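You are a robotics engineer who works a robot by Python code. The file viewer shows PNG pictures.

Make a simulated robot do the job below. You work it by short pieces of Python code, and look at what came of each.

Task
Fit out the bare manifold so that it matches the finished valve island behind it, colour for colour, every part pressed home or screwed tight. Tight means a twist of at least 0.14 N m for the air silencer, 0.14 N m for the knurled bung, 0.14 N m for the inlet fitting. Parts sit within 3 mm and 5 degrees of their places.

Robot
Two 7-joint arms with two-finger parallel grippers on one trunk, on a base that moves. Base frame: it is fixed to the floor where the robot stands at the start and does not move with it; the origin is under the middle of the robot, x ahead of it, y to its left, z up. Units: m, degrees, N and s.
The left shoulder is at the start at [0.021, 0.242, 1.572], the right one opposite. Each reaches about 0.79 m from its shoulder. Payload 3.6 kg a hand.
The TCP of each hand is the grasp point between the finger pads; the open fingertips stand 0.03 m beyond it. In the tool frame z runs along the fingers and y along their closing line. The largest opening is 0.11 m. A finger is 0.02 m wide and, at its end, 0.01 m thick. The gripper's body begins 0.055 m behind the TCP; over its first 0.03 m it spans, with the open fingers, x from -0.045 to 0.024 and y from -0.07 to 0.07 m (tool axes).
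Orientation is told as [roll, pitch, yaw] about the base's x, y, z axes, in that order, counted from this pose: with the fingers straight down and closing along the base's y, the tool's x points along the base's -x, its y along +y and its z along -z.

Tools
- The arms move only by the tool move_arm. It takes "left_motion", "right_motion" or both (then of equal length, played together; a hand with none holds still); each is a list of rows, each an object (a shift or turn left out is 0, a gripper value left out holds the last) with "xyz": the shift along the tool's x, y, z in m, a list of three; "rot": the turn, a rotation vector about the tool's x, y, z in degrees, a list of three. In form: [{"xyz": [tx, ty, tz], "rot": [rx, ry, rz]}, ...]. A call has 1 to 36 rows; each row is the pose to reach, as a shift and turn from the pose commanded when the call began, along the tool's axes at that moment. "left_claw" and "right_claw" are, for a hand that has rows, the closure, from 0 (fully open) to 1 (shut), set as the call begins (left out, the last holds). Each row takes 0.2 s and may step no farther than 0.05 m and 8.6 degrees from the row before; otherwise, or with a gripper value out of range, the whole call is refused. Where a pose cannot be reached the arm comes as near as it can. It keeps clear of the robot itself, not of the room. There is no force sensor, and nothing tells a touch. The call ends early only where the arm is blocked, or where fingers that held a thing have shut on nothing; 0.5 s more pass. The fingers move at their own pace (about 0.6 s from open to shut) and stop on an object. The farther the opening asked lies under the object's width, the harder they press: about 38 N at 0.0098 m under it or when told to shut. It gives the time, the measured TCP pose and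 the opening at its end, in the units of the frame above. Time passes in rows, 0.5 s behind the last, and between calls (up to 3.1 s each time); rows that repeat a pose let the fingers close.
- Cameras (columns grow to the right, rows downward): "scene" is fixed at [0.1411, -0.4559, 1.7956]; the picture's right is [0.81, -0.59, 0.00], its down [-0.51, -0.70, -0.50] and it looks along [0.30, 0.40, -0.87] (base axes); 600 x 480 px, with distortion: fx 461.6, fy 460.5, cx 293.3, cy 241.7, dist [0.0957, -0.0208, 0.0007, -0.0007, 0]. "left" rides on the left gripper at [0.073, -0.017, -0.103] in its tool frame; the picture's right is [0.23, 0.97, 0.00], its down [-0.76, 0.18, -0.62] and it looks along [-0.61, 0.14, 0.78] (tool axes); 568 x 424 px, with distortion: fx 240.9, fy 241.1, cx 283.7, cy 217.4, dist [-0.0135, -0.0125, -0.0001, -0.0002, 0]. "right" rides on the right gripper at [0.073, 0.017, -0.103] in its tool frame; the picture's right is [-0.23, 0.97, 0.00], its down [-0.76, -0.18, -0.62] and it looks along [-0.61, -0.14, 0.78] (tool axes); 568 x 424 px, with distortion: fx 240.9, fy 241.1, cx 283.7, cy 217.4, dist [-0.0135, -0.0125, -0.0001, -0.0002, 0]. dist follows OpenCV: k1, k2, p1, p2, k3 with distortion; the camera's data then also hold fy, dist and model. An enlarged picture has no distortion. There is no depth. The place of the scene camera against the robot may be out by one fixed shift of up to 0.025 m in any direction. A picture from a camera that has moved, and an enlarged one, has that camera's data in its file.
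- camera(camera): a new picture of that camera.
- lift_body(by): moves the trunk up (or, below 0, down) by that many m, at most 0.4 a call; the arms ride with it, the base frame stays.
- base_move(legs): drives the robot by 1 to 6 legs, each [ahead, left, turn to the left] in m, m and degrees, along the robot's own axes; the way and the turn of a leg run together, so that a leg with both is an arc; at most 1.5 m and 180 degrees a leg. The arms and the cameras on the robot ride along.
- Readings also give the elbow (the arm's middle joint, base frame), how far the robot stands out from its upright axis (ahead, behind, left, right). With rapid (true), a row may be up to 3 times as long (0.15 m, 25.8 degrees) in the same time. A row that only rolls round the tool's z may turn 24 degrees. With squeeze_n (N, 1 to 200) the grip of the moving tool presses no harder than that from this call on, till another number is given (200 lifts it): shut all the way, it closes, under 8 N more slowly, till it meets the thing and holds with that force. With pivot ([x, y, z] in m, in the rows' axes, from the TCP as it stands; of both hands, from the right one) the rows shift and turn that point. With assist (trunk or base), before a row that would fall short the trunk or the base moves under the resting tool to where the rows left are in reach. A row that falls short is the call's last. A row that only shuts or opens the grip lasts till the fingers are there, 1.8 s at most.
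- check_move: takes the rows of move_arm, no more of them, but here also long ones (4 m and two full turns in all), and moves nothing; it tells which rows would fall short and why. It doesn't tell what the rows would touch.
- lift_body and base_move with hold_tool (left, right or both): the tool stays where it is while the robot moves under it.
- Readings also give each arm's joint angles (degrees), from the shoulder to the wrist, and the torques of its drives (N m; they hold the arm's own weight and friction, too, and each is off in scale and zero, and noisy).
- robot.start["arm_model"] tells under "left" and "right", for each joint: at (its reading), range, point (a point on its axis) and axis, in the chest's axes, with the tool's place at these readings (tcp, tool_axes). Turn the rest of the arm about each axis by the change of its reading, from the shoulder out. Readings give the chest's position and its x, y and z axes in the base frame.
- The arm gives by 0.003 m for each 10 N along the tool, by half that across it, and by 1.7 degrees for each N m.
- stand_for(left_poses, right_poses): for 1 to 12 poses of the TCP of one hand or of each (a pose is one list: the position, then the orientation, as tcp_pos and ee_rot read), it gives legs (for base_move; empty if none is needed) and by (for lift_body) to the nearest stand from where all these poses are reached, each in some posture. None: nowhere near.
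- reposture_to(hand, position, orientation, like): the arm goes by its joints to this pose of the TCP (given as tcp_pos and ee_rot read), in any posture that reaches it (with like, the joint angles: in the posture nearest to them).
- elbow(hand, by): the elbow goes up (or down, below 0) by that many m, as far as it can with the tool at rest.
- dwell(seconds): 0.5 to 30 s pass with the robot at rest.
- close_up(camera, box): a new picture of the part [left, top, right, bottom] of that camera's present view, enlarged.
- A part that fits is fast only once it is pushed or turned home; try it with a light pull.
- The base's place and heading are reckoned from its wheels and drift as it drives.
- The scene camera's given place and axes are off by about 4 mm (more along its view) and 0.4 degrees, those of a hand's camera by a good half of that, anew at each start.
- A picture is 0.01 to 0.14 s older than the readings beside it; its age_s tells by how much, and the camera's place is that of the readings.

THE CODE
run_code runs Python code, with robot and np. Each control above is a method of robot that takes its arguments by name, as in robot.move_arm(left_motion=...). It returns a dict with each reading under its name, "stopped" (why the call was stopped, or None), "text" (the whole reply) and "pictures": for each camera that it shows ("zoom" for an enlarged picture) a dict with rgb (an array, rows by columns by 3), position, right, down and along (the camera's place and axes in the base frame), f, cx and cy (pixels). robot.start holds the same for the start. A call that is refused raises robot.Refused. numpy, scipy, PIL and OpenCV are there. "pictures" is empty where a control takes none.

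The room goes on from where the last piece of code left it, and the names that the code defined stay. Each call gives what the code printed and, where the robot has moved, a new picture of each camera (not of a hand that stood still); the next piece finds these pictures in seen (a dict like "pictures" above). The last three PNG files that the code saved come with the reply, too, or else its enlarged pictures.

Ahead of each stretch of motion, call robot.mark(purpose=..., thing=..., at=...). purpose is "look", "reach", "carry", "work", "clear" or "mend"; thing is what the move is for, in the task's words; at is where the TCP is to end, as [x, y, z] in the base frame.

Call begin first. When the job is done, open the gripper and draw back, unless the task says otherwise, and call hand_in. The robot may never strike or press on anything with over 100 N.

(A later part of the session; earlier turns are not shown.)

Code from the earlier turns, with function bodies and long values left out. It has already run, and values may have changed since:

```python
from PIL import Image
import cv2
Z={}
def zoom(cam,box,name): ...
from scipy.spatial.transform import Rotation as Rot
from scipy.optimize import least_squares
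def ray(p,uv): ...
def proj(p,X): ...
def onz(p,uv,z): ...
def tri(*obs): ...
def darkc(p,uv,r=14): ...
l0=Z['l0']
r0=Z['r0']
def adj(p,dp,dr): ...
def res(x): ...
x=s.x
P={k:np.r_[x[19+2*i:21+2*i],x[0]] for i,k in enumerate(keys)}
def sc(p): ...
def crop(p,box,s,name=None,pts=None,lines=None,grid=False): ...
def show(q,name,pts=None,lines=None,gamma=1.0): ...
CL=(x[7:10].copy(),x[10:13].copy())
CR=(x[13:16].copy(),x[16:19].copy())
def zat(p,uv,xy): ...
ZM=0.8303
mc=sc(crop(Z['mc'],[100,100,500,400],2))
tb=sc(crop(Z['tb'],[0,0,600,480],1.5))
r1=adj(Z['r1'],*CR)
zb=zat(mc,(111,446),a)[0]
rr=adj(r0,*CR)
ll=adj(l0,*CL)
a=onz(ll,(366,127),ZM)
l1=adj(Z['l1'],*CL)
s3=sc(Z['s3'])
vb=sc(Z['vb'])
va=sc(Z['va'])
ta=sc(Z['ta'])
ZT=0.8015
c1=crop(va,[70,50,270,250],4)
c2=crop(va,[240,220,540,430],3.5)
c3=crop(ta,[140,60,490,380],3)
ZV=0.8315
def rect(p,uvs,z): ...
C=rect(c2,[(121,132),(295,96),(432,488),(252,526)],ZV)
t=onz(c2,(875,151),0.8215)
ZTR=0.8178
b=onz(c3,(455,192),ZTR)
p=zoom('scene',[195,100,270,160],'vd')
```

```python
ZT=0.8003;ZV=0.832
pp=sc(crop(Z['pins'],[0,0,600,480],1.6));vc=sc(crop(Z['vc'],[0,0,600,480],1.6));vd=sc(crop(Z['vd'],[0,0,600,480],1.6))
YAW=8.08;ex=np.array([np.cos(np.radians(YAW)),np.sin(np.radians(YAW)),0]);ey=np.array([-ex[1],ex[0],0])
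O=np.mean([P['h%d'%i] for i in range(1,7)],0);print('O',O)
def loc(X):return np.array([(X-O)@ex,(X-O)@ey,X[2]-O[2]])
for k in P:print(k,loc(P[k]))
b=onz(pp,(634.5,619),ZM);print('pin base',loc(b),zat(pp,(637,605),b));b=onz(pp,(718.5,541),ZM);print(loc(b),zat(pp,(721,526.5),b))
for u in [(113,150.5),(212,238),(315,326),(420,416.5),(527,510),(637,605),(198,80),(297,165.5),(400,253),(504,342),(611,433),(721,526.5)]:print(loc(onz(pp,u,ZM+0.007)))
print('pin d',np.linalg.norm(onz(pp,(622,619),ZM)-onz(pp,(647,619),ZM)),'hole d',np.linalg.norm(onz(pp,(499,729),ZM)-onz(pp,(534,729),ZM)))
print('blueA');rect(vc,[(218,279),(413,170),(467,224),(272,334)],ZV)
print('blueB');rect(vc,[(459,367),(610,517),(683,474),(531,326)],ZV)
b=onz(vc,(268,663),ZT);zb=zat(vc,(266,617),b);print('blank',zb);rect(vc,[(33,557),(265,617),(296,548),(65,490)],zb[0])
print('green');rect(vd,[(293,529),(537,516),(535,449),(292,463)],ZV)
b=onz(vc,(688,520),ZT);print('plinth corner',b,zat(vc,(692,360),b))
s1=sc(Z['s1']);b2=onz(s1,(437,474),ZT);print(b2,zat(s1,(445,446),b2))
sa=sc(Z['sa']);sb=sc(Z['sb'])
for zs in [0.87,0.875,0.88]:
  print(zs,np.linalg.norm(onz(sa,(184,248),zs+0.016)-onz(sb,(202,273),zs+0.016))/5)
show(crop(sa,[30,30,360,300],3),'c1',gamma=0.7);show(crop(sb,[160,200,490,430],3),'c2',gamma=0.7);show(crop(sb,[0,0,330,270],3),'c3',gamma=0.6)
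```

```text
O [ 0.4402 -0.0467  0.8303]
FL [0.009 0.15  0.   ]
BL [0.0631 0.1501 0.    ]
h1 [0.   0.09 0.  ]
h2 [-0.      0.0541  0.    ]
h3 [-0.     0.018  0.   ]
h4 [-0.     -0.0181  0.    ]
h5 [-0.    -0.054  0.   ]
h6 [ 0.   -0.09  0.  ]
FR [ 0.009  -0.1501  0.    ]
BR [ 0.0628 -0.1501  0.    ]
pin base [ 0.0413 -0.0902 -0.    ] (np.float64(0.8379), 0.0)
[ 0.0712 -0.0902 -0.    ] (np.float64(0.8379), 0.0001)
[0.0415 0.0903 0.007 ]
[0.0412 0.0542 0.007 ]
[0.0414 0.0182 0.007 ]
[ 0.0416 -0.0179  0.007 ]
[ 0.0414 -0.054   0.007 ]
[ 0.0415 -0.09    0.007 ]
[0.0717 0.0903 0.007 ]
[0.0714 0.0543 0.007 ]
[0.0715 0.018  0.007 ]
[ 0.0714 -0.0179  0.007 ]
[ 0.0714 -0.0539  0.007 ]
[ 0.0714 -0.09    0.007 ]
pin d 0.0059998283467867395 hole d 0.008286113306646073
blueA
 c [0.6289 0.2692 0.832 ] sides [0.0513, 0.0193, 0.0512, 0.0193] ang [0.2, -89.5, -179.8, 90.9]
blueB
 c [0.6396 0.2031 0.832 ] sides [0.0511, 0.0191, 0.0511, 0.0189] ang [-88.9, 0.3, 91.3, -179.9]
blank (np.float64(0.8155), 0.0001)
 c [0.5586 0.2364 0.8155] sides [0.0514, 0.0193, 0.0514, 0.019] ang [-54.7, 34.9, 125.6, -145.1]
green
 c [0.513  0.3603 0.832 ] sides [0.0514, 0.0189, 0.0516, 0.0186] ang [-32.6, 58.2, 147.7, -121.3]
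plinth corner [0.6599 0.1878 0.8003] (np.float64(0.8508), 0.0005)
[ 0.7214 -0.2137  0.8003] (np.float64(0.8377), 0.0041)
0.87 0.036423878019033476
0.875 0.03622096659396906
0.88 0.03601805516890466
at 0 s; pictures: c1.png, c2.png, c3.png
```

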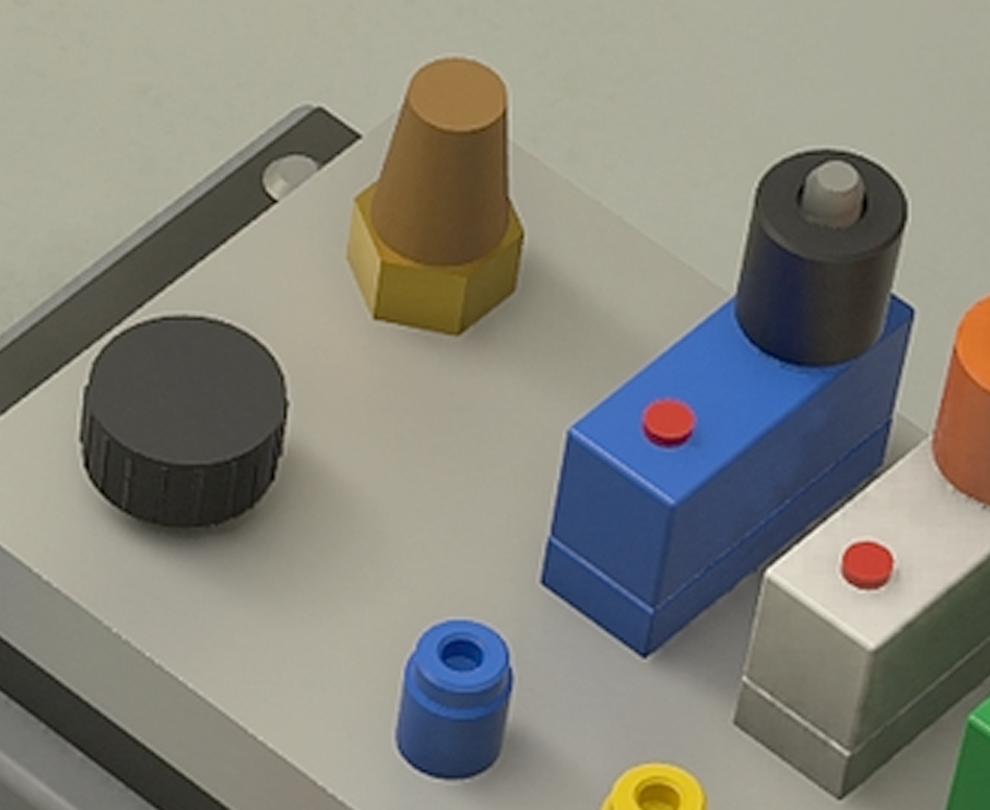

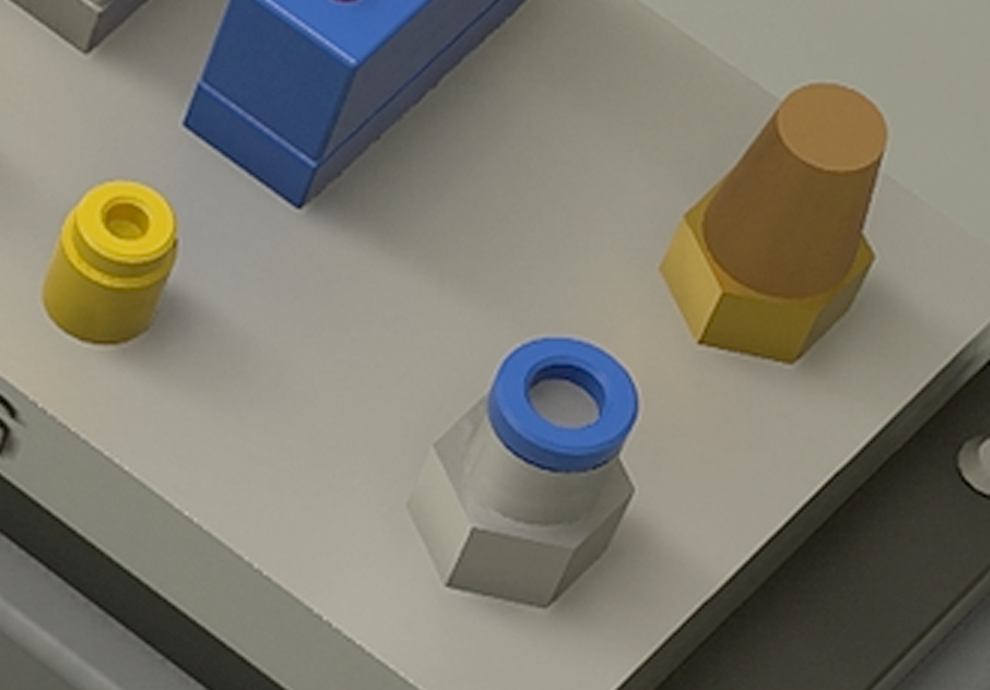

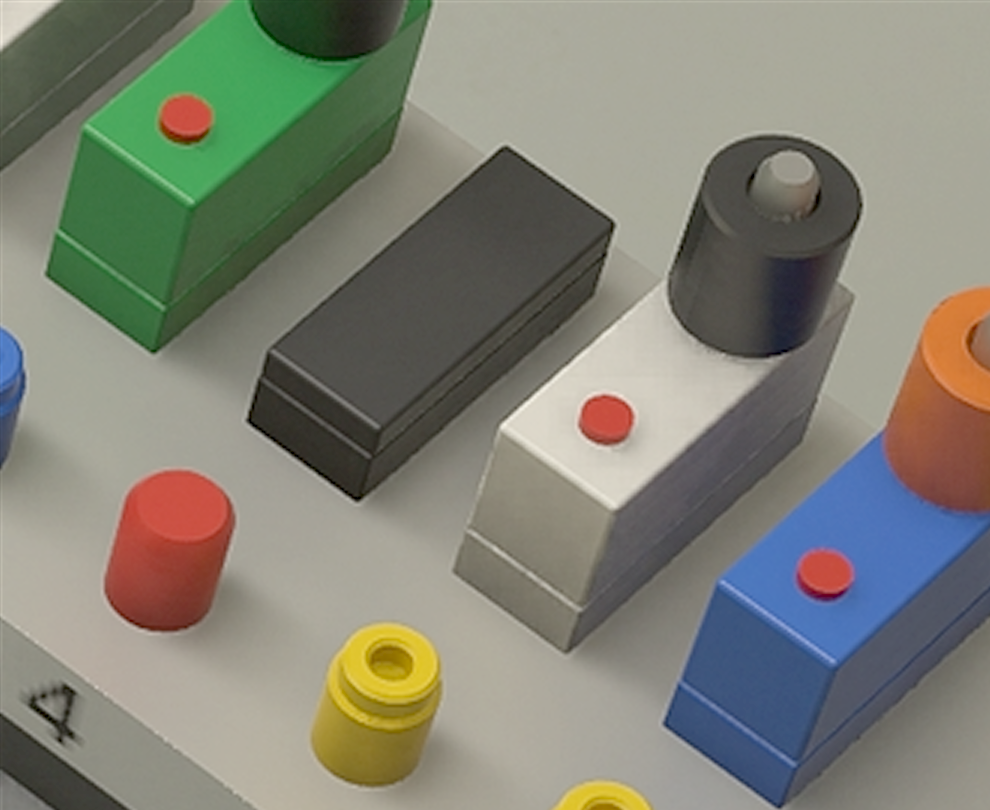

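```python
ZS=0.8803
c1=crop(sa,[30,30,360,300],3);c3=crop(sb,[0,0,330,270],3)
f1=onz(c1,(449,732),ZS)
for u in [(541,583),(646,658)]:
    X=onz(c1,u,ZS)-f1;print('valve1 corner',X@ex,X@ey)
for u in [(568,432),(671,505),(915,312)]:
    X=onz(c1,u,ZS+0.032)-f1;print('valve1 top',X@ex,X@ey)
print('fit top',zat(c1,(461,655),f1),f1)
X=onz(c1,(837,179),ZS+0.059)-f1;print('stem',X@ex,X@ey)
s0=sc(robot.start['pictures']['scene'])
for u in [(134,153),(300,312),(412,417),(476,479),(599,312),(298,47),(599,240)]:print(onz(s0,u,ZT))
LP=[[0.5985,0.1067,0.85,0,0,-171],[0.5933,0.0053,0.85,0,0,-113],[0.629,0.269,0.85,0,0,-180],[0.64,0.21,0.85,0,0,91],[0.663,-0.013,0.84,0,0,8],[0.531,0.476,0.84,0,0,8],[0.368,0.28,0.84,0,0,8],[0.51,-0.128,0.875,0,0,8],[0.52,-0.128,0.97,0,0,8],[0.484,0.05,0.875,0,0,8]]
RP=[[0.657,-0.329,0.85,0,0,8],[0.65,-0.27,0.85,0,0,8],[0.483,-0.374,0.85,0,0,8],[0.428,0.103,0.862,0,0,8],[0.482,0.111,0.862,0,0,8],[0.482,0.111,0.95,0,0,8],[0.47,-0.194,0.862,0,0,8]]
print(robot.stand_for(left_poses=LP,right_poses=RP))
print(robot.stand_for(left_poses=LP))
print(robot.stand_for(right_poses=RP))
for i in range(3):
    r=robot.camera(camera='left');print(r.keys(),r.get('right_joint torques'))
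```

```text
valve1 corner 0.029496979002849276 0.009010112531461278
valve1 corner 0.029674868348410672 -0.01052111209610315
valve1 top 0.02894650224510141 0.008374662903456979
valve1 top 0.029060544944652465 -0.01034932443660299
valve1 top 0.0798563275732292 -0.011007443996797872
fit top (np.float64(0.8965), 0.0) [0.7051 0.0818 0.8803]
stem 0.06862902324317612 -0.0012681418966814073
[0.2926 0.4917 0.8003]
[ 0.377  -0.1481  0.8003]
[ 0.4236 -0.4557  0.8003]
[ 0.4433 -0.5997  0.8003]
[ 0.9045 -0.5325  0.8003]
[0.9139 0.5758 0.8003]
[ 1.0607 -0.4215  0.8003]
{'stopped': None, 'text': 'legs: [[0.075, -0.075, 0.0]]\nby: -0.4', 'legs': [[0.075, -0.075, 0.0]], 'by': -0.4, 'pictures': {}}
{'stopped': None, 'text': 'legs: [[0.225, -0.075, 0.0]]\nby: -0.3', 'legs': [[0.225, -0.075, 0.0]], 'by': -0.3, 'pictures': {}}
{'stopped': None, 'text': 'legs: [[0.075, 0.0, 0.0]]\nby: -0.5', 'legs': [[0.075, 0.0, 0.0]], 'by': -0.5, 'pictures': {}}
dict_keys(['stopped', 'text', 'taken', 'pictures']) None
dict_keys(['stopped', 'text', 'taken', 'pictures']) None
dict_keys(['stopped', 'text', 'taken', 'pictures']) None
at 0 s; pictures: scene
```

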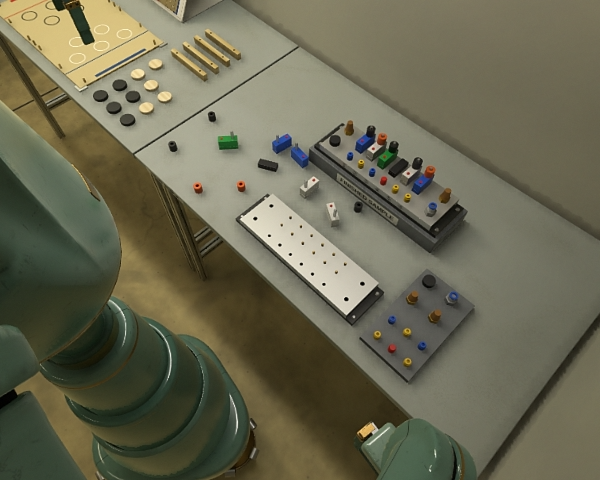

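```python
robot.mark(purpose='reach',thing='valves on the bench',at=[0.29,0.4745,0.967])
st=robot.lift_body(by=-0.25,hold_tool='right');print(st['text'])
```

```text
t: 4.4
left_tcp_pos: [0.2898, 0.4738, 0.9671]
left_ee_rot: [0.0, 0.0, 0.0]
left_width: 0.1098
left_joint angles: [-36.2, 81.7, 12.3, 113.1, 95.2, -80.4, 45.8]
left_joint torques: [4.93, 7.8, 5.7, 0.42, 0.02, -0.01, 0.16]
left_elbow: [0.0353, 0.5519, 1.2729]
right_tcp_pos: [0.2703, -0.4942, 1.06]
right_ee_rot: [-0.1, 0.0, 0.0]
right_width: 0.1101
right_joint angles: [-2.6, 120.8, -35.7, 120.2, 115.7, -47.6, 27.8]
right_joint torques: [4.87, 10.53, 2.61, -1.43, -0.27, -0.24, -0.22]
right_elbow: [0.0764, -0.5174, 1.4637]
trunk travel left (down, up): [-0.435, 0.328]
robot x, y, heading: [-0.0026, 0.0029, 0.0]
stands out: [0.35, 0.284, 0.617, 0.586]
chest position: [0.0203, -0.0008, 1.322]
chest axes: [[0.9986, 0.0, -0.0537], [0.0, 1.0, 0.0], [0.0537, 0.0, 0.9986]]
at 4 s; pictures: scene, left
```

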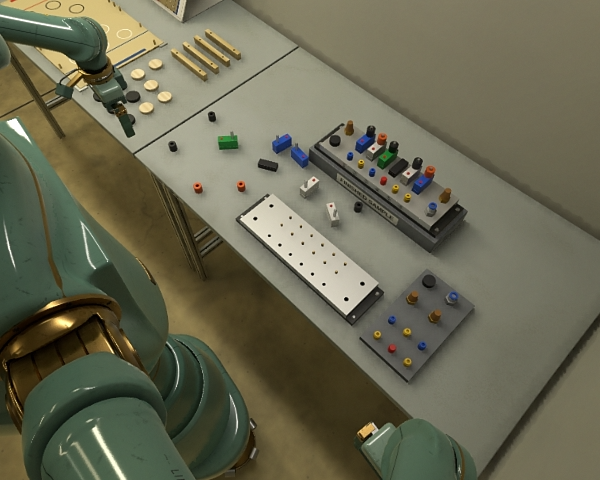

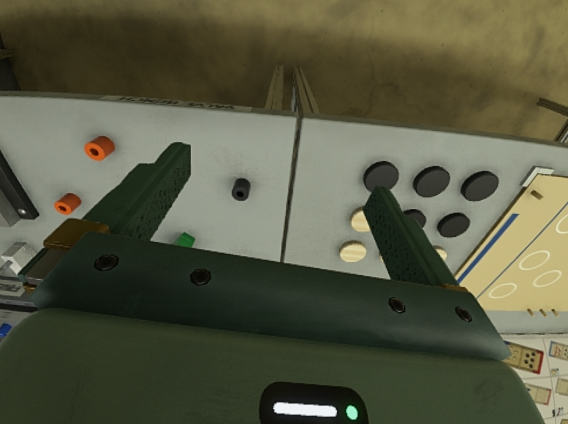

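```python
for xx in [0.5,0.55,0.58,0.61,0.64,0.67,0.70,0.73,0.76,0.8]:
    r=robot.stand_for(left_poses=[[xx,0.24,0.85,0,0,0]]);print(xx,r['text'].replace('\n',' '))
def Ryaw(yaw,roll=0,pitch=0):
    return Rot.from_euler('xyz',[roll,pitch,yaw],degrees=True).as_matrix()@np.diag([-1.,1,-1])
def chk(h,X,dyaw=0):
    p0=np.array(st[h+'_tcp_pos']);R0=Ryaw(0)
    row=[{'xyz':list(R0.T@(np.array(X)-p0)),'rot':[0,0,-dyaw]}]
    print(X,robot.check_move(**{h+'_motion':row})['text'])
for X in [[0.663,-0.013,0.84],[0.63,0.27,0.85],[0.51,-0.128,0.875],[0.513,0.36,0.85]]:chk('left',X)
for X in [[0.657,-0.329,0.85],[0.482,0.111,0.862],[0.428,0.103,0.862]]:chk('right',X)
zoom('left',[130,120,250,210],'f1');zoom('left',[330,160,450,250],'f2');zoom('scene',[50,50,170,146],'f3')
```

```text
0.5 legs: [] by: -0.1
0.55 legs: [] by: -0.2
0.58 legs: [[0.075, 0.0, 0.0]] by: -0.1
0.61 legs: [] by: -0.3
0.64 legs: [[0.075, 0.0, 0.0]] by: -0.2
0.67 legs: [[0.075, 0.0, 0.0]] by: -0.3
0.7 legs: [[0.15, 0.0, 0.0]] by: -0.2
0.73 legs: [[0.225, 0.0, 0.0]] by: -0.1
0.76 legs: [[0.225, 0.0, 0.0]] by: -0.2
0.8 legs: [[0.225, 0.0, 0.0]] by: -0.2
[0.663, -0.013, 0.84] left hand would fall short: row 1 (row 1: the arm is stretched; short by 0.161 m and 0.0 degrees; the last pose is in reach with the trunk moved by -0.25 m; with assist the robot looks for a place from which the rows are in reach)
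[0.63, 0.27, 0.85] left hand would fall short: row 1 (row 1: the arm is stretched; short by 0.063 m and 0.0 degrees; the last pose is in reach with the trunk moved by -0.2 m; with assist the robot looks for a place from which the rows are in reach)
[0.51, -0.128, 0.875] left hand would fall short: row 1 (row 1: joint 2 at its end (1 is at the shoulder); short by 0.061 m and 0.0 degrees; the last pose is in reach with the trunk moved by -0.2 m; with assist the robot looks for a place from which the rows are in reach)
[0.513, 0.36, 0.85] every row is in reach
[0.657, -0.329, 0.85] right hand would fall short: row 1 (row 1: the arm is stretched; short by 0.096 m and 0.0 degrees; the last pose is in reach with the trunk moved by -0.25 m; with assist the robot looks for a place from which the rows are in reach)
[0.482, 0.111, 0.862] right hand would fall short: row 1 (row 1: joint 2 at its end (1 is at the shoulder); short by 0.032 m and 0.0 degrees; the last pose is in reach with the trunk moved by -0.15 m; with assist the robot looks for a place from which the rows are in reach)
[0.428, 0.103, 0.862] every row is in reach
at 4 s; pictures: scene, f1.png, f2.png, f3.png
```

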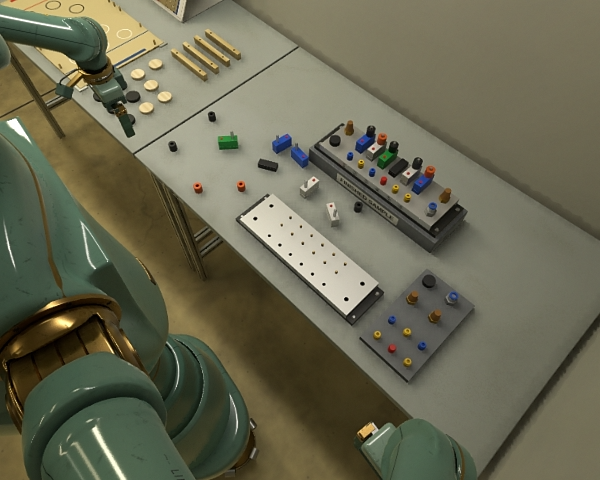

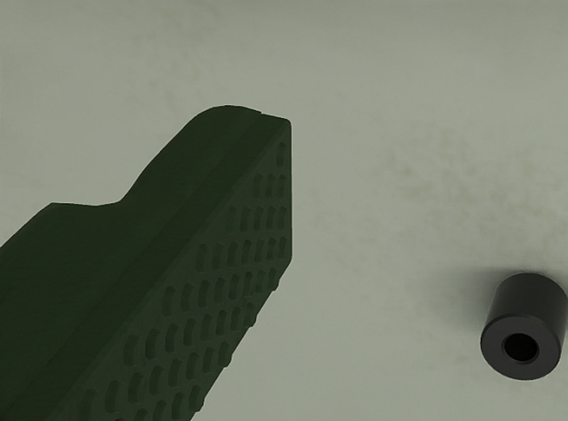

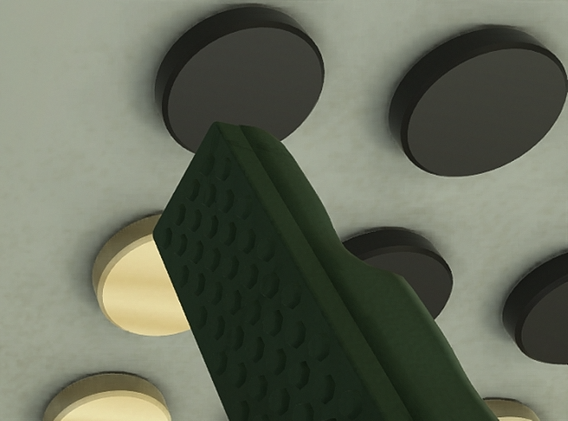

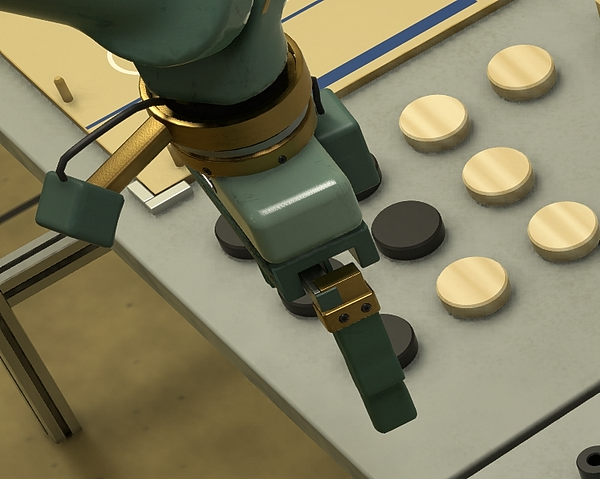

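```python
def pose(h,s=None):
    s=s or st;e=s[h+'_ee_rot'];return np.array(s[h+'_tcp_pos']),Ryaw(e[2],e[0],e[1])
def intool(p,h,s=None):
    t,Rm=pose(h,s);q=dict(p);q['position']=Rm.T@(np.array(p['position'])-t)
    for k in ['right','down','along']:q[k]=Rm.T@np.array(p[k])
    return q
def onpl(p,uv,ax,val):
    o,d=ray(p,uv);return o+d*(val-o[ax])/d[ax]
f1=intool(Z['f1'],'left');f2=intool(Z['f2'],'left');print(f1['position'],f1['right'],f1['down'],f1['along'])
for u in [(291,120),(291,262)]:print(onpl(f1,u,1,-0.055),onpl(f1,u,2,0.03))
for u in [(215,120),(152,232)]:print(onpl(f2,u,1,0.055),onpl(f2,u,2,0.03))
for u in [(261,112),(225,105),(200,110),(160,150),(120,200),(100,205),(52,203),(0,250)]:print('prof',onpl(f1,u,0,0.010))
st1=st
robot.mark(purpose='reach',thing='valves on the bench',at=[0.29,0.474,0.967])
st=robot.lift_body(by=-0.15,hold_tool='both');print(st['text'])
```

```text
[ 0.0735 -0.0166 -0.1033] [0.2278 0.9737 0.0016] [-0.7619  0.1793 -0.6225] [-0.6064  0.1405  0.7827]
[ 0.0119 -0.055   0.0252] [ 0.0096 -0.0564  0.03  ]
[-0.0074 -0.055   0.0248] [-0.0107 -0.0566  0.03  ]
[0.0125 0.055  0.0232] [0.0092 0.0588 0.03  ]
[-0.0066  0.055   0.0237] [-0.0106  0.0586  0.03  ]
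prof [ 0.01   -0.0599  0.0295]
prof [ 0.01   -0.064   0.0293]
prof [ 0.01   -0.066   0.0265]
prof [ 0.01   -0.0661  0.0148]
prof [ 0.01   -0.0654  0.0025]
prof [ 0.01   -0.0666  0.0008]
prof [ 0.01   -0.0706 -0.0006]
prof [ 0.01   -0.0708 -0.0105]
t: 7.3
left_tcp_pos: [0.2883, 0.4746, 0.9683]
left_ee_rot: [0.0, 0.0, 0.0]
left_width: 0.1098
left_joint angles: [-47.8, 69.3, 62.6, 128.3, 126.9, -124.1, 63.1]
left_joint torques: [2.86, 5.44, 5.7, -0.29, -0.06, 0.06, 0.12]
left_elbow: [0.0121, 0.5427, 1.1121]
right_tcp_pos: [0.2703, -0.4954, 1.0592]
right_ee_rot: [-0.1, 0.0, 0.0]
right_width: 0.1101
right_joint angles: [26.9, 142.1, -42.0, 125.2, 146.6, -64.8, 12.3]
right_joint torques: [2.14, 8.5, 2.36, -2.94, -0.28, -0.17, -0.21]
right_elbow: [0.0277, -0.447, 1.4008]
trunk travel left (down, up): [-0.285, 0.478]
robot x, y, heading: [-0.0026, 0.0029, 0.0]
stands out: [0.347, 0.284, 0.609, 0.565]
chest position: [0.0577, 0.0005, 1.1726]
chest axes: [[0.9871, 0.0, -0.1601], [0.0, 1.0, 0.0], [0.1601, 0.0, 0.9871]]
at 7 s; pictures: scene
```

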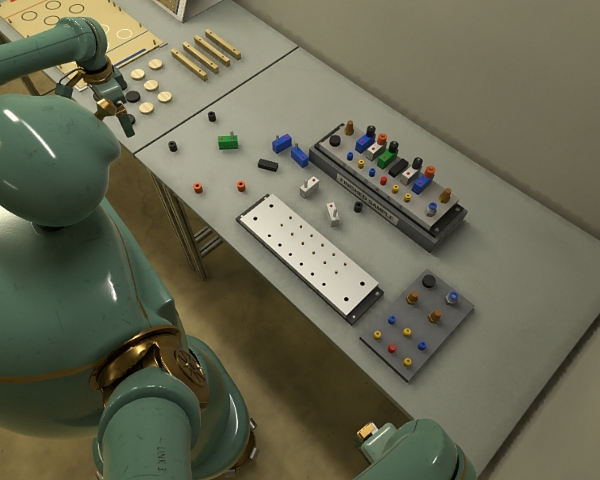

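```python
for z in [0.4,0.6,0.8]:print(onz(s0,(215,350),z),onz(s0,(195,335),z))
robot.mark(purpose='reach',thing='valves on the bench',at=[0.39,0.434,0.968])
st=robot.base_move(legs=[[0.10,-0.04,0]]);print(st['text'])
for k,p in st['pictures'].items():print(k,{a:b for a,b in p.items() if a!='rgb'})
```

```text
[0.1952 0.0308 0.4   ] [0.1707 0.1077 0.4   ]
[ 0.1869 -0.0384  0.6   ] [0.166  0.0273 0.6   ]
[ 0.1787 -0.1077  0.8   ] [ 0.1613 -0.053   0.8   ]
t: 9.1
left_tcp_pos: [0.3916, 0.4332, 0.9659]
left_ee_rot: [0.0, 0.1, 0.0]
left_width: 0.1098
left_joint angles: [-47.8, 69.3, 62.5, 128.2, 126.8, -124.1, 63.0]
left_joint torques: [3.0, 4.82, 5.93, 0.01, 0.12, -0.08, 0.16]
left_elbow: [0.1122, 0.5036, 1.1125]
right_tcp_pos: [0.3731, -0.5343, 1.0587]
right_ee_rot: [-0.1, 0.1, -0.1]
right_width: 0.1101
right_joint angles: [26.8, 142.0, -42.0, 125.2, 146.6, -64.7, 12.3]
right_joint torques: [2.92, 9.19, 2.36, -2.85, -0.18, -0.25, -0.27]
right_elbow: [0.1295, -0.4877, 1.3987]
trunk travel left (down, up): [-0.286, 0.477]
robot x, y, heading: [0.1014, -0.0423, -0.2]
stands out: [0.348, 0.3, 0.609, 0.565]
chest position: [0.1596, -0.0421, 1.172]
chest axes: [[0.987, -0.0004, -0.1608], [0.0004, 1.0, 0.0001], [0.1608, -0.0002, 0.987]]
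at 9 s; pictures: scene, right, left
```

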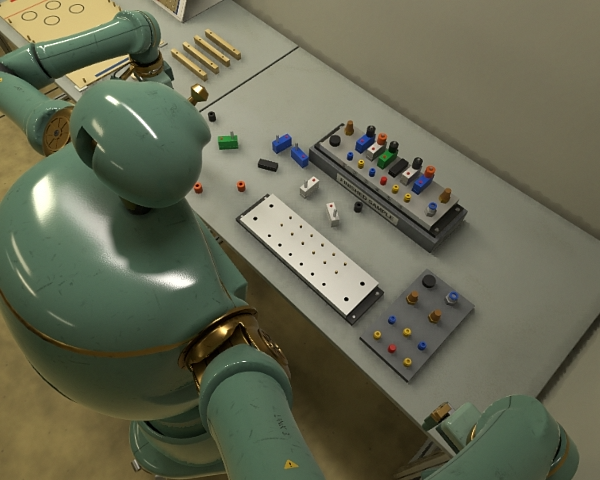

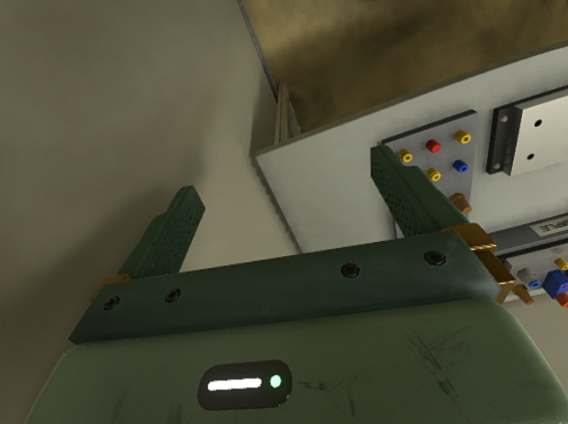

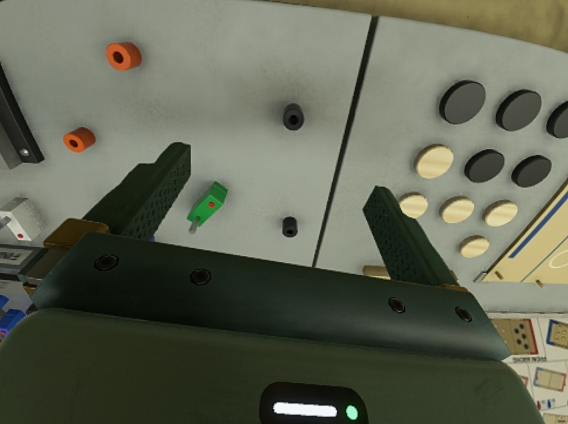

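```python
from scipy.ndimage import map_coordinates,gaussian_filter,gaussian_filter1d
FULL={}
def full(cam):
    FULL[cam]=robot.camera(camera=cam)['pictures'][cam];return FULL[cam]
def look(cam,X,size=0.05,f=None):
    """enlarged picture about world point X, some size m high"""
    f=f or full(cam);g=sc(f) if cam=='scene' else f
    H,W=f['rgb'].shape[:2];u,v=proj(g,X);d=(np.array(X)-g['position'])@g['along']
    hh=min(max(size*f['f']/d,H/6.2),H-2);ww=hh*W/H
    u=np.clip(u,ww/2,W-ww/2);v=np.clip(v,hh/2,H-hh/2)
    p=robot.close_up(camera=cam,box=[int(u-ww/2),int(v-hh/2),int(u+ww/2),int(v+hh/2)])['pictures']['zoom']
    return sc(p) if cam=='scene' else p
def circ(c,r,a0=0,a1=360,n=48):
    a=np.radians(np.linspace(a0,a1,n));return np.array(c)+r*np.c_[np.cos(a),np.sin(a),0*a]
def seg(a,b,n=20,m=0.08):
    t=np.linspace(m,1-m,n)[:,None];return np.array(a)*(1-t)+np.array(b)*t
def edges(p,curves,rng,thr=2.0):
    if 'sm' not in p:p['sm']=gaussian_filter(255*(p['rgb']/255.)**0.6,(1,1,0))
    im=p['sm'];H,W=im.shape[:2];U=[];N=[]
    for c in curves:
        uv=proj(p,c);t=np.gradient(uv,axis=0);t/=np.linalg.norm(t,axis=1)[:,None]+1e-9;U.append(uv);N.append(np.c_[-t[:,1],t[:,0]])
    U=np.vstack(U);N=np.vstack(N);s=np.arange(-rng-1,rng+1.01,0.25)
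    Q=U[:,None]+s[None,:,None]*N[:,None]
    V=np.stack([map_coordinates(im[...,k],[Q[...,1],Q[...,0]],order=1,mode='nearest') for k in range(3)],-1)
    G=np.linalg.norm(gaussian_filter1d(V,2,axis=1,order=1),axis=-1)*4
    i=np.argmax(G*np.exp(-0.5*(s/(1.2*rng))**2),1);g=G[np.arange(len(U)),i];E=U+s[i][:,None]*N
    ok=(g>thr)&(np.abs(s[i])<rng+0.5)&(E[:,0]>3)&(E[:,0]<W-4)&(E[:,1]>3)&(E[:,1]<H-4)
    return E,N,ok
def efit(p,model,x0,rngs=(20,10,5,3),scale=None):
    x=np.array(x0,float)
    for rng in rngs:
        E,N,ok=edges(p,model(x),rng)
        f=lambda x:(((proj(p,np.vstack(model(x)))-E)*N).sum(1))[ok]
        s=least_squares(f,x,loss='soft_l1',f_scale=max(0.5,rng/10),x_scale='jac');s=least_squares(f,s.x,loss='cauchy',f_scale=max(0.6,rng/8),x_scale='jac');x=s.x
    return x,round(float((np.abs(s.fun)<1.2).sum()/len(ok)),2)
def rectm(c,yaw,L,W):
    a=np.radians(yaw);e=np.array([np.cos(a),np.sin(a),0]);n=np.array([-e[1],e[0],0]);c=np.array(c)
    C=[c+e*L/2*i+n*W/2*j for i,j in[(1,1),(-1,1),(-1,-1),(1,-1)]]
    return [seg(C[i],C[(i+1)%4],30 if i%2==0 else 16,0.04 if i%2==0 else 0.1) for i in range(4)]
def dirv(yaw):return np.array([np.cos(np.radians(yaw)),np.sin(np.radians(yaw)),0])
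def valvem(x,y,yaw,z):
    c=np.array([x,y,z]);e=dirv(yaw)
    return rectm(c,yaw,0.0512,0.0192)+[circ(c-0.016*e+[0,0,0.0015],0.0035,n=24),circ(c+0.014*e+[0,0,0.027],0.0026,n=20)]
def mont(ims,name,cols=None):
    cols=cols or min(len(ims),3);h=max(i.shape[0] for i in ims);w=max(i.shape[1] for i in ims)
    M=np.zeros((h*((len(ims)-1)//cols+1),w*cols,3),np.uint8)
    for k,i in enumerate(ims):M[k//cols*h:k//cols*h+i.shape[0],k%cols*w:k%cols*w+i.shape[1]]=i
    Image.fromarray(M).save(name+'.png')
VAL={'whiteA':[0.5985,0.1067,-171],'whiteB':[0.5933,0.0053,-113],'blueA':[0.6289,0.2692,-179.8],'blueB':[0.6396,0.2031,91.2],'green':[0.513,0.3603,-32.5]}
ims=[]
for k,v in VAL.items():
    p=look('scene',[v[0],v[1],ZV]);xx,q=efit(p,lambda x:valvem(*x,ZV),v,(4,3,2));print(k,xx,q);VAL[k]=xx
    ims.append(show(crop(p,[210,160,390,320],2),None,lines=valvem(*xx,ZV)))
p=look('scene',[0.5586,0.2364,0.8155]);BLK,q=efit(p,lambda x:rectm([x[0],x[1],0.8155],x[2],0.0512,0.0192),[0.5586,0.2364,-54.6],(4,3,2));print(BLK,q)
ims.append(show(crop(p,[210,160,390,320],2),None,lines=rectm([BLK[0],BLK[1],0.8155],BLK[2],0.0512,0.0192)))
mont(ims,'a')
v=VAL['green'];p=look('left',[v[0],v[1],ZV],0.08);pr=look('right',[0.5,-0.33,0.83],0.14);pr2=look('right',[0.49,-0.18,0.83],0.14)
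FIT={'y1':[0.4722,-0.2948],'r':[0.4778,-0.3341],'y3':[0.483,-0.3738],'b1':[0.5211,-0.2878],'y2':[0.5269,-0.3272],'b2':[0.5322,-0.367]}
mont([show(p,None,lines=valvem(*v,ZV)),show(pr,None,pts=[[*f,0.8339] for f in FIT.values()]),show(pr2,None,pts=list(P.values()))],'b')
```

```text
whiteA [   0.5983    0.1064 -171.2619] 0.93
whiteB [   0.5931    0.0051 -112.685 ] 0.96
blueA [   0.6288    0.2695 -180.1265] 0.93
blueB [ 0.6398  0.2035 90.7087] 0.94
green [  0.5127   0.3605 -32.4335] 0.92
[  0.5584   0.2369 -54.6412] 0.99
at 9 s; pictures: a.png, b.png
```

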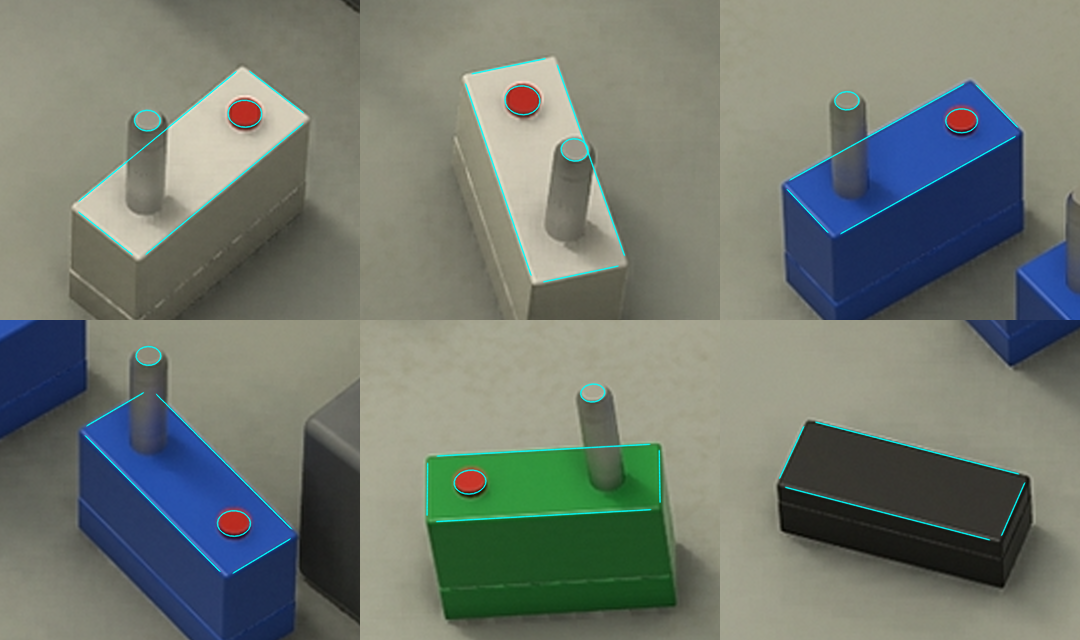

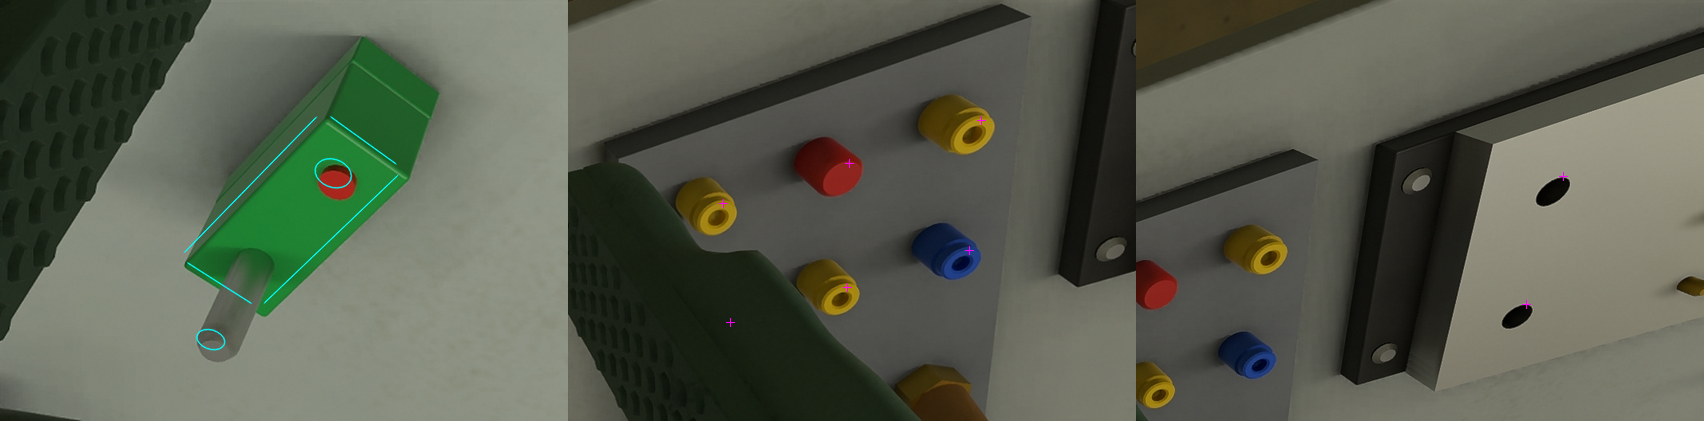

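```python
CMD={h:dict(p=pose(h)[0],R=pose(h)[1],yaw=st[h+'_ee_rot'][2]) for h in['left','right']}
TILT={'left':[0,0],'right':[0,0]}
OBS=[]
def claw(w):return float(np.clip(1-w/0.11,0,1))
def plan(h,wps,v=0.04,w=8.3,blend=0.04,ease=1.5,start=None):
    c=CMD[h];W=[np.r_[c['p'],c['yaw']] if start is None else np.array(start,float)]+[np.array(k,float) for k in wps]
    pts=[W[0]]
    for i in range(1,len(W)-1):
        a,b,d=W[i-1],W[i],W[i+1];la=np.linalg.norm((b-a)[:3])+1e-9;ld=np.linalg.norm((d-b)[:3])+1e-9
        A=b+(a-b)*min(0.5,blend/la);D=b+(d-b)*min(0.5,blend/ld)
        pts+=[(1-t)**2*A+2*t*(1-t)*b+t*t*D for t in np.linspace(0,1,16)]
    pts=np.array(pts+[W[-1]]);d=np.diff(pts,axis=0)
    s=np.r_[0,np.cumsum(np.maximum(np.linalg.norm(d[:,:3],axis=1)/v,np.abs(d[:,3])/w)+1e-9)]
    n=max(1,int(np.ceil(s[-1])))
    while True:
        k=np.arange(n)+0.5;sp=np.minimum(1,np.minimum(k,n-k)/ease) if ease else np.ones(n)
        if sp.sum()>=s[-1]-1e-6:break
        n+=1
    t=np.cumsum(sp)/sp.sum()*s[-1]
    return np.stack([np.interp(t,s,pts[:,j]) for j in range(4)],1)
def rows(h,Q):
    c=CMD[h];out=[]
    for q in Q:
        Rm=Ryaw(q[3]);Rm=Rot.from_euler('xy',TILT[h],degrees=True).as_matrix()@Rm
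        out.append({'xyz':[float(k) for k in c['R'].T@(q[:3]-c['p'])],'rot':[float(k) for k in Rot.from_matrix(c['R'].T@Rm).as_rotvec(degrees=True)]})
    return out,Rm
def rep(h):
    print(h,'t',st['t'],'cmd',CMD[h]['p'],round(CMD[h]['yaw'],1),'err mm',((np.array(st[h+'_tcp_pos'])-CMD[h]['p'])*1e3).round(1),'rot',st[h+'_ee_rot'],'w',st[h+'_width'],'\n   q',st[h+'_joint angles'],'tq',st[h+'_joint torques'])
def run(h,Q,w=None,sq=None,check=True,quiet=False):
    global st
    Q=np.atleast_2d(np.array(Q,float))
    for i in range(0,len(Q),36):
        q=Q[i:i+36];rw,Rm=rows(h,q);kw={h+'_motion':rw}
        if check:
            t=robot.check_move(**kw)['text']
            if 'every row is in reach' not in t:raise Exception(t)
        if w is not None:kw[h+'_claw']=claw(w)
        if sq is not None:kw['squeeze_n']=sq
        st=robot.move_arm(**kw)
        CMD[h]=dict(p=q[-1,:3].copy(),R=Rm,yaw=float(q[-1,3]))
        if st['stopped']:
            print(st['text']);raise Exception('stopped '+str(st['stopped']))
    if not quiet:rep(h)
def go(h,wps,w=None,sq=None,**k):run(h,plan(h,wps,**k),w,sq)
def here(h,dx=0,dy=0,dz=0,dyaw=0):return np.r_[CMD[h]['p'],CMD[h]['yaw']]+[dx,dy,dz,dyaw]
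xx,q=efit(p,lambda x:valvem(*x),[*VAL['green'],ZV]);print(xx-[*VAL['green'],ZV],q)
xx,q=efit(p,lambda x:valvem(*x,ZV),VAL['green']);print(xx-VAL['green'],q)
G0=(p,st)
tgt=[BLK[0]+0.002,BLK[1],0.875,BLK[2]]
robot.mark(purpose='reach',thing='black blanking plate',at=[float(k) for k in tgt[:3]])
go('left',[[tgt[0],tgt[1],0.945,tgt[3]],tgt],w=0.04)
print(st['chest position'],st['robot x, y, heading'])
```

```text
[-0.0006  0.0018  0.226   0.0037] 0.53
[0.0027 0.0009 0.2835] 0.6
left t 11.5 cmd [0.5604 0.2369 0.875 ] -54.6 err mm [ 1.4 -0.   2.4] rot [0.0, 0.2, -54.8] w 0.0403 
   q [-60.3, 133.4, 42.4, 108.5, 112.0, -64.9, 17.6] tq [11.12, 1.35, 5.7, -1.12, -0.02, 0.03, 0.12]
[0.1591, -0.0413, 1.1721] [0.1012, -0.0422, -0.2]
at 11 s; pictures: scene, left
```

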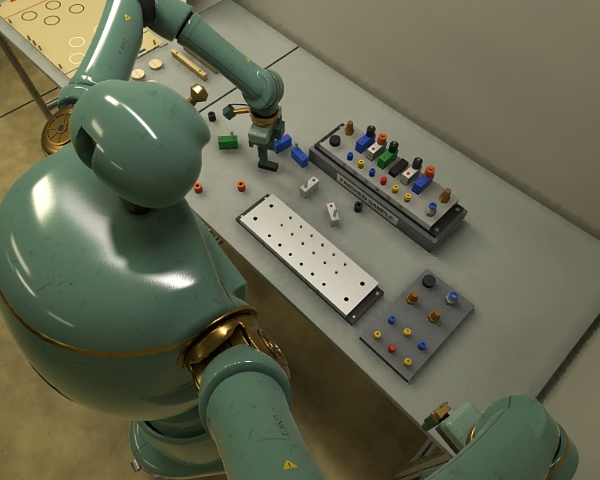

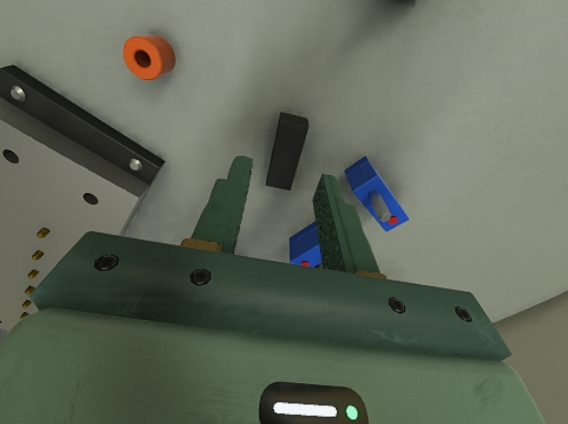

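```python
def M(a,b,c=0):return O+a*ex+b*ey+np.array([0,0,c])
COIL={'o1':[0.3678,0.2805],'o2':[0.4609,0.2186],'k1':[0.3862,0.4424],'k2':[0.5312,0.4757],'k3':[0.6631,-0.0129]}
FEAT={}
for i in range(6):
    y=0.09-0.036*i
    FEAT['h%d'%(i+1)]=(M(0,y),[0.0041]);FEAT['pf%d'%(i+1)]=(M(0.0413,y,0.0076),[0.0017]);FEAT['pb%d'%(i+1)]=(M(0.0713,y,0.0076),[0.0017])
for k,a,b in[('FL',0.009,0.15),('BL',0.063,0.15),('FR',0.009,-0.15),('BR',0.063,-0.15)]:FEAT[k]=(M(a,b),[0.0052])
for k,v in COIL.items():FEAT[k]=(np.array([*v,0.822]),[0.0044,0.0100])
for k,v in VAL.items():FEAT[k]=(np.array([v[0],v[1],ZV+0.0015])-0.016*dirv(v[2]),[0.0035])
f=full('left');ims=[]
for k in ['FL','o2','blueA','pf1']:
    X,rs=FEAT[k];p=look('left',X,0.03,f);ims.append(show(p,None,lines=[circ(X,r) for r in rs],gamma=0.7))
p=look('left',[BLK[0],BLK[1],0.8155],0.07,f);ims.append(show(p,None,lines=rectm([BLK[0],BLK[1],0.8155],BLK[2],0.0512,0.0192),gamma=0.5))
t,Rm=pose('left');p=look('left',t+Rm@[0,0,0.025],0.055,f);pf40=intool(p,'left')
def fing(w,z=0.03):return [np.array([[0.01,s*w/2,0],[0.01,s*w/2,z],[-0.01,s*w/2,z],[-0.01,s*w/2,0]]) for s in(1,-1)]
ims.append(show(pf40,None,lines=fing(0.0403),gamma=0.6))
mont(ims,'a')
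```

```text
at 12 s; pictures: a.png
```

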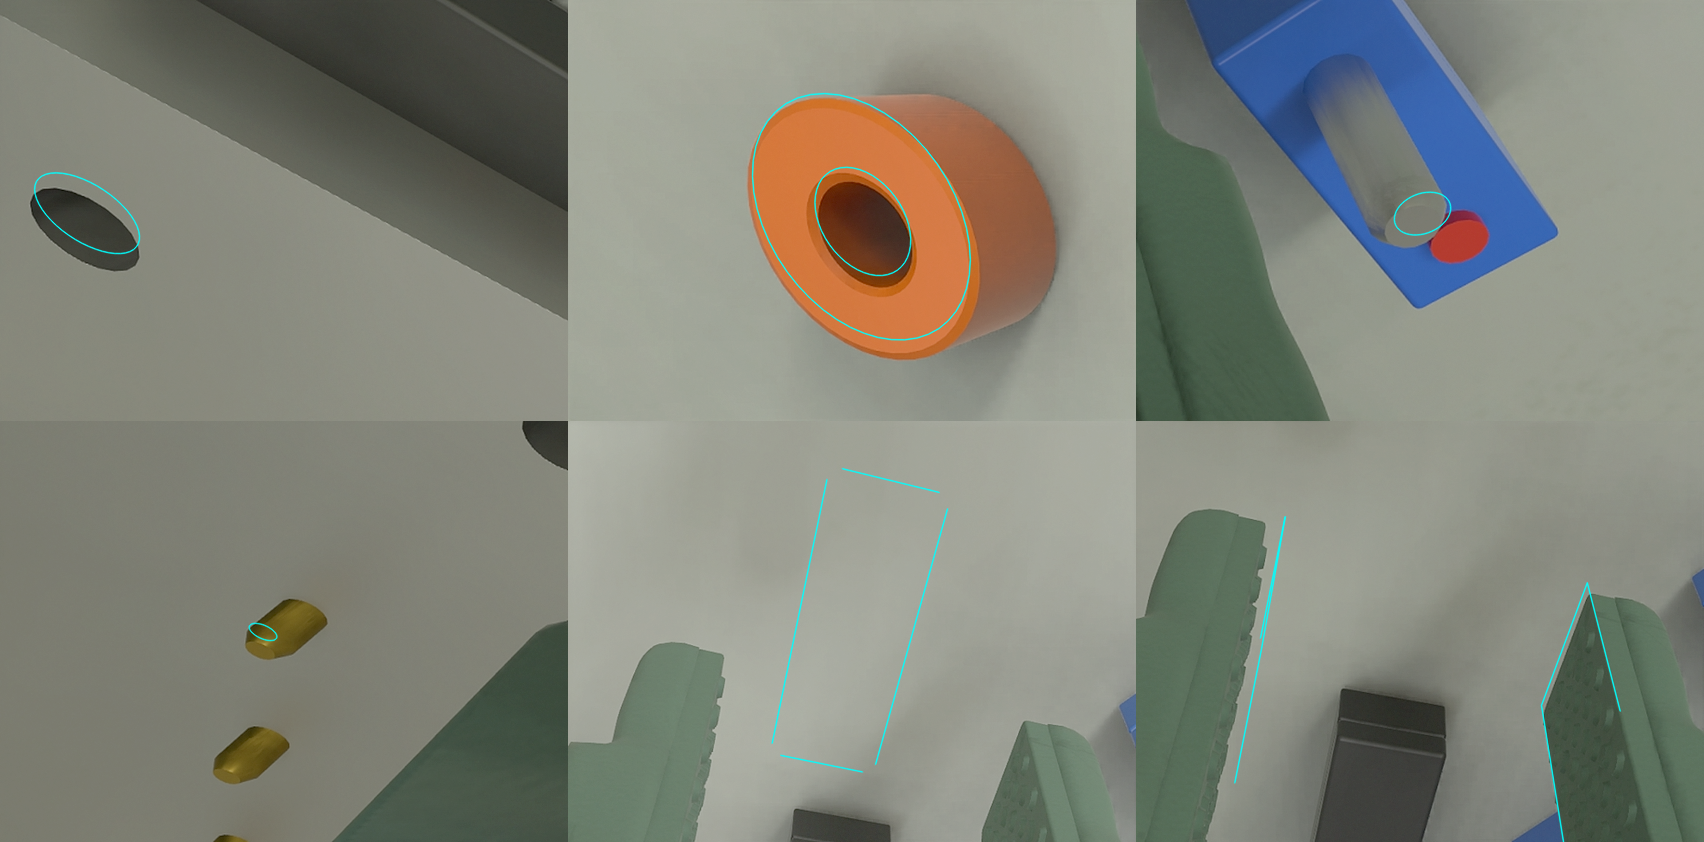

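```python
f=full('left');s_=full('scene');p=look('scene',[0.58,0.22,0.82],0.25)
mont([f['rgb'],s_['rgb'],show(p,None,lines=rectm([BLK[0],BLK[1],0.8155],BLK[2],0.0512,0.0192)+sum([valvem(*v,ZV) for v in VAL.values()],[]))],'a')
```

```text
at 12 s; pictures: a.png
```

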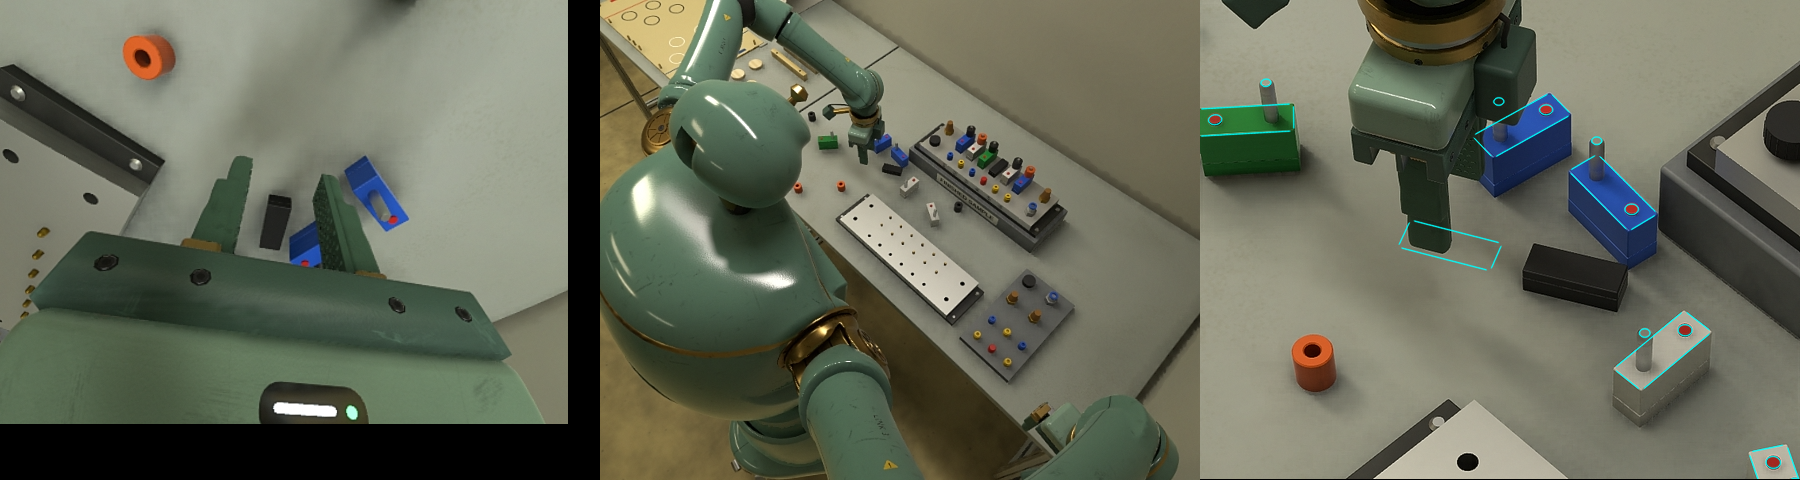

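```python
c=onz(p,(377,264),0.8155)
blm=lambda x,z=0.8155:rectm([x[0],x[1],z],x[2],0.0512,0.0192)
p=look('scene',c);BLK,q=efit(p,blm,[c[0],c[1],-54.6],(6,4,3,2));print(BLK,q)
ims=[show(crop(p,[160,135,440,345],2),None,lines=blm(BLK),gamma=0.6)]
for k in COIL:FEAT[k]=(FEAT[k][0],[0.005,0.0097])
for k in FEAT:
    if k[0]=='p':FEAT[k]=(FEAT[k][0],[0.0018])
def feat(p,k,init=None,rngs=(16,8,4,2.5),X=None):
    X0,rs=FEAT[k];X0=X0 if X is None else X;z=X0[2]
    c=X0 if init is None else onz(p,init,z)
    m=lambda x:[circ([x[0],x[1],z],r*x[2]) for r in rs]
    x,q=efit(p,lambda x:m([*x,1]),c[:2],rngs[:-1]);x,q=efit(p,m,[*x,1],rngs[-1:]*2)
    return np.r_[x[:2],z],x[2],q,m(x)
V={}
for k,ini in [('FL',(85,229)),('BL',None),('o2',(293,235)),('blueA',(324,241)),('pf1',(260,229)),('pf2',None),('pf3',None),('blueB',None)]:
    X,rs=FEAT[k];p=look('left',X,0.03,f)
    if ini is None:ini=proj(p,X)+([15,22] if k=='blueB' else [0,17])
    Xm,s_,q,ln=feat(p,k,ini,(8,4,2.5));print(k,(Xm-X)*1e3,s_,q);V[k]=Xm
    u=proj(p,Xm);ims.append(show(crop(p,[u[0]-190,u[1]-140,u[0]+190,u[1]+140],1.5),None,lines=ln))
mont(ims,'a')
```

```text
[  0.602    0.1855 -53.3015] 0.85
FL [ 0.3864 -2.8142  0.    ] 1.0407291350741583 1.0
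BL [ 1.4718 -2.7382  0.    ] 1.0406414386478176 1.0
o2 [ 0.1447 -1.3884  0.    ] 1.0231950062585065 0.4
blueA [7.5099 1.5057 0.    ] 1.041961989889583 0.96
pf1 [ 0.9055 -4.6521  0.    ] 1.017944717060217 0.88
pf2 [ 1.1395 -5.0829  0.    ] 1.012672066568012 0.92
pf3 [ 1.3002 -5.4243  0.    ] 1.0174856586765795 0.9
blueB [ 5.756  -0.5624  0.    ] 1.1409636009478357 0.56
at 12 s; pictures: a.png
```

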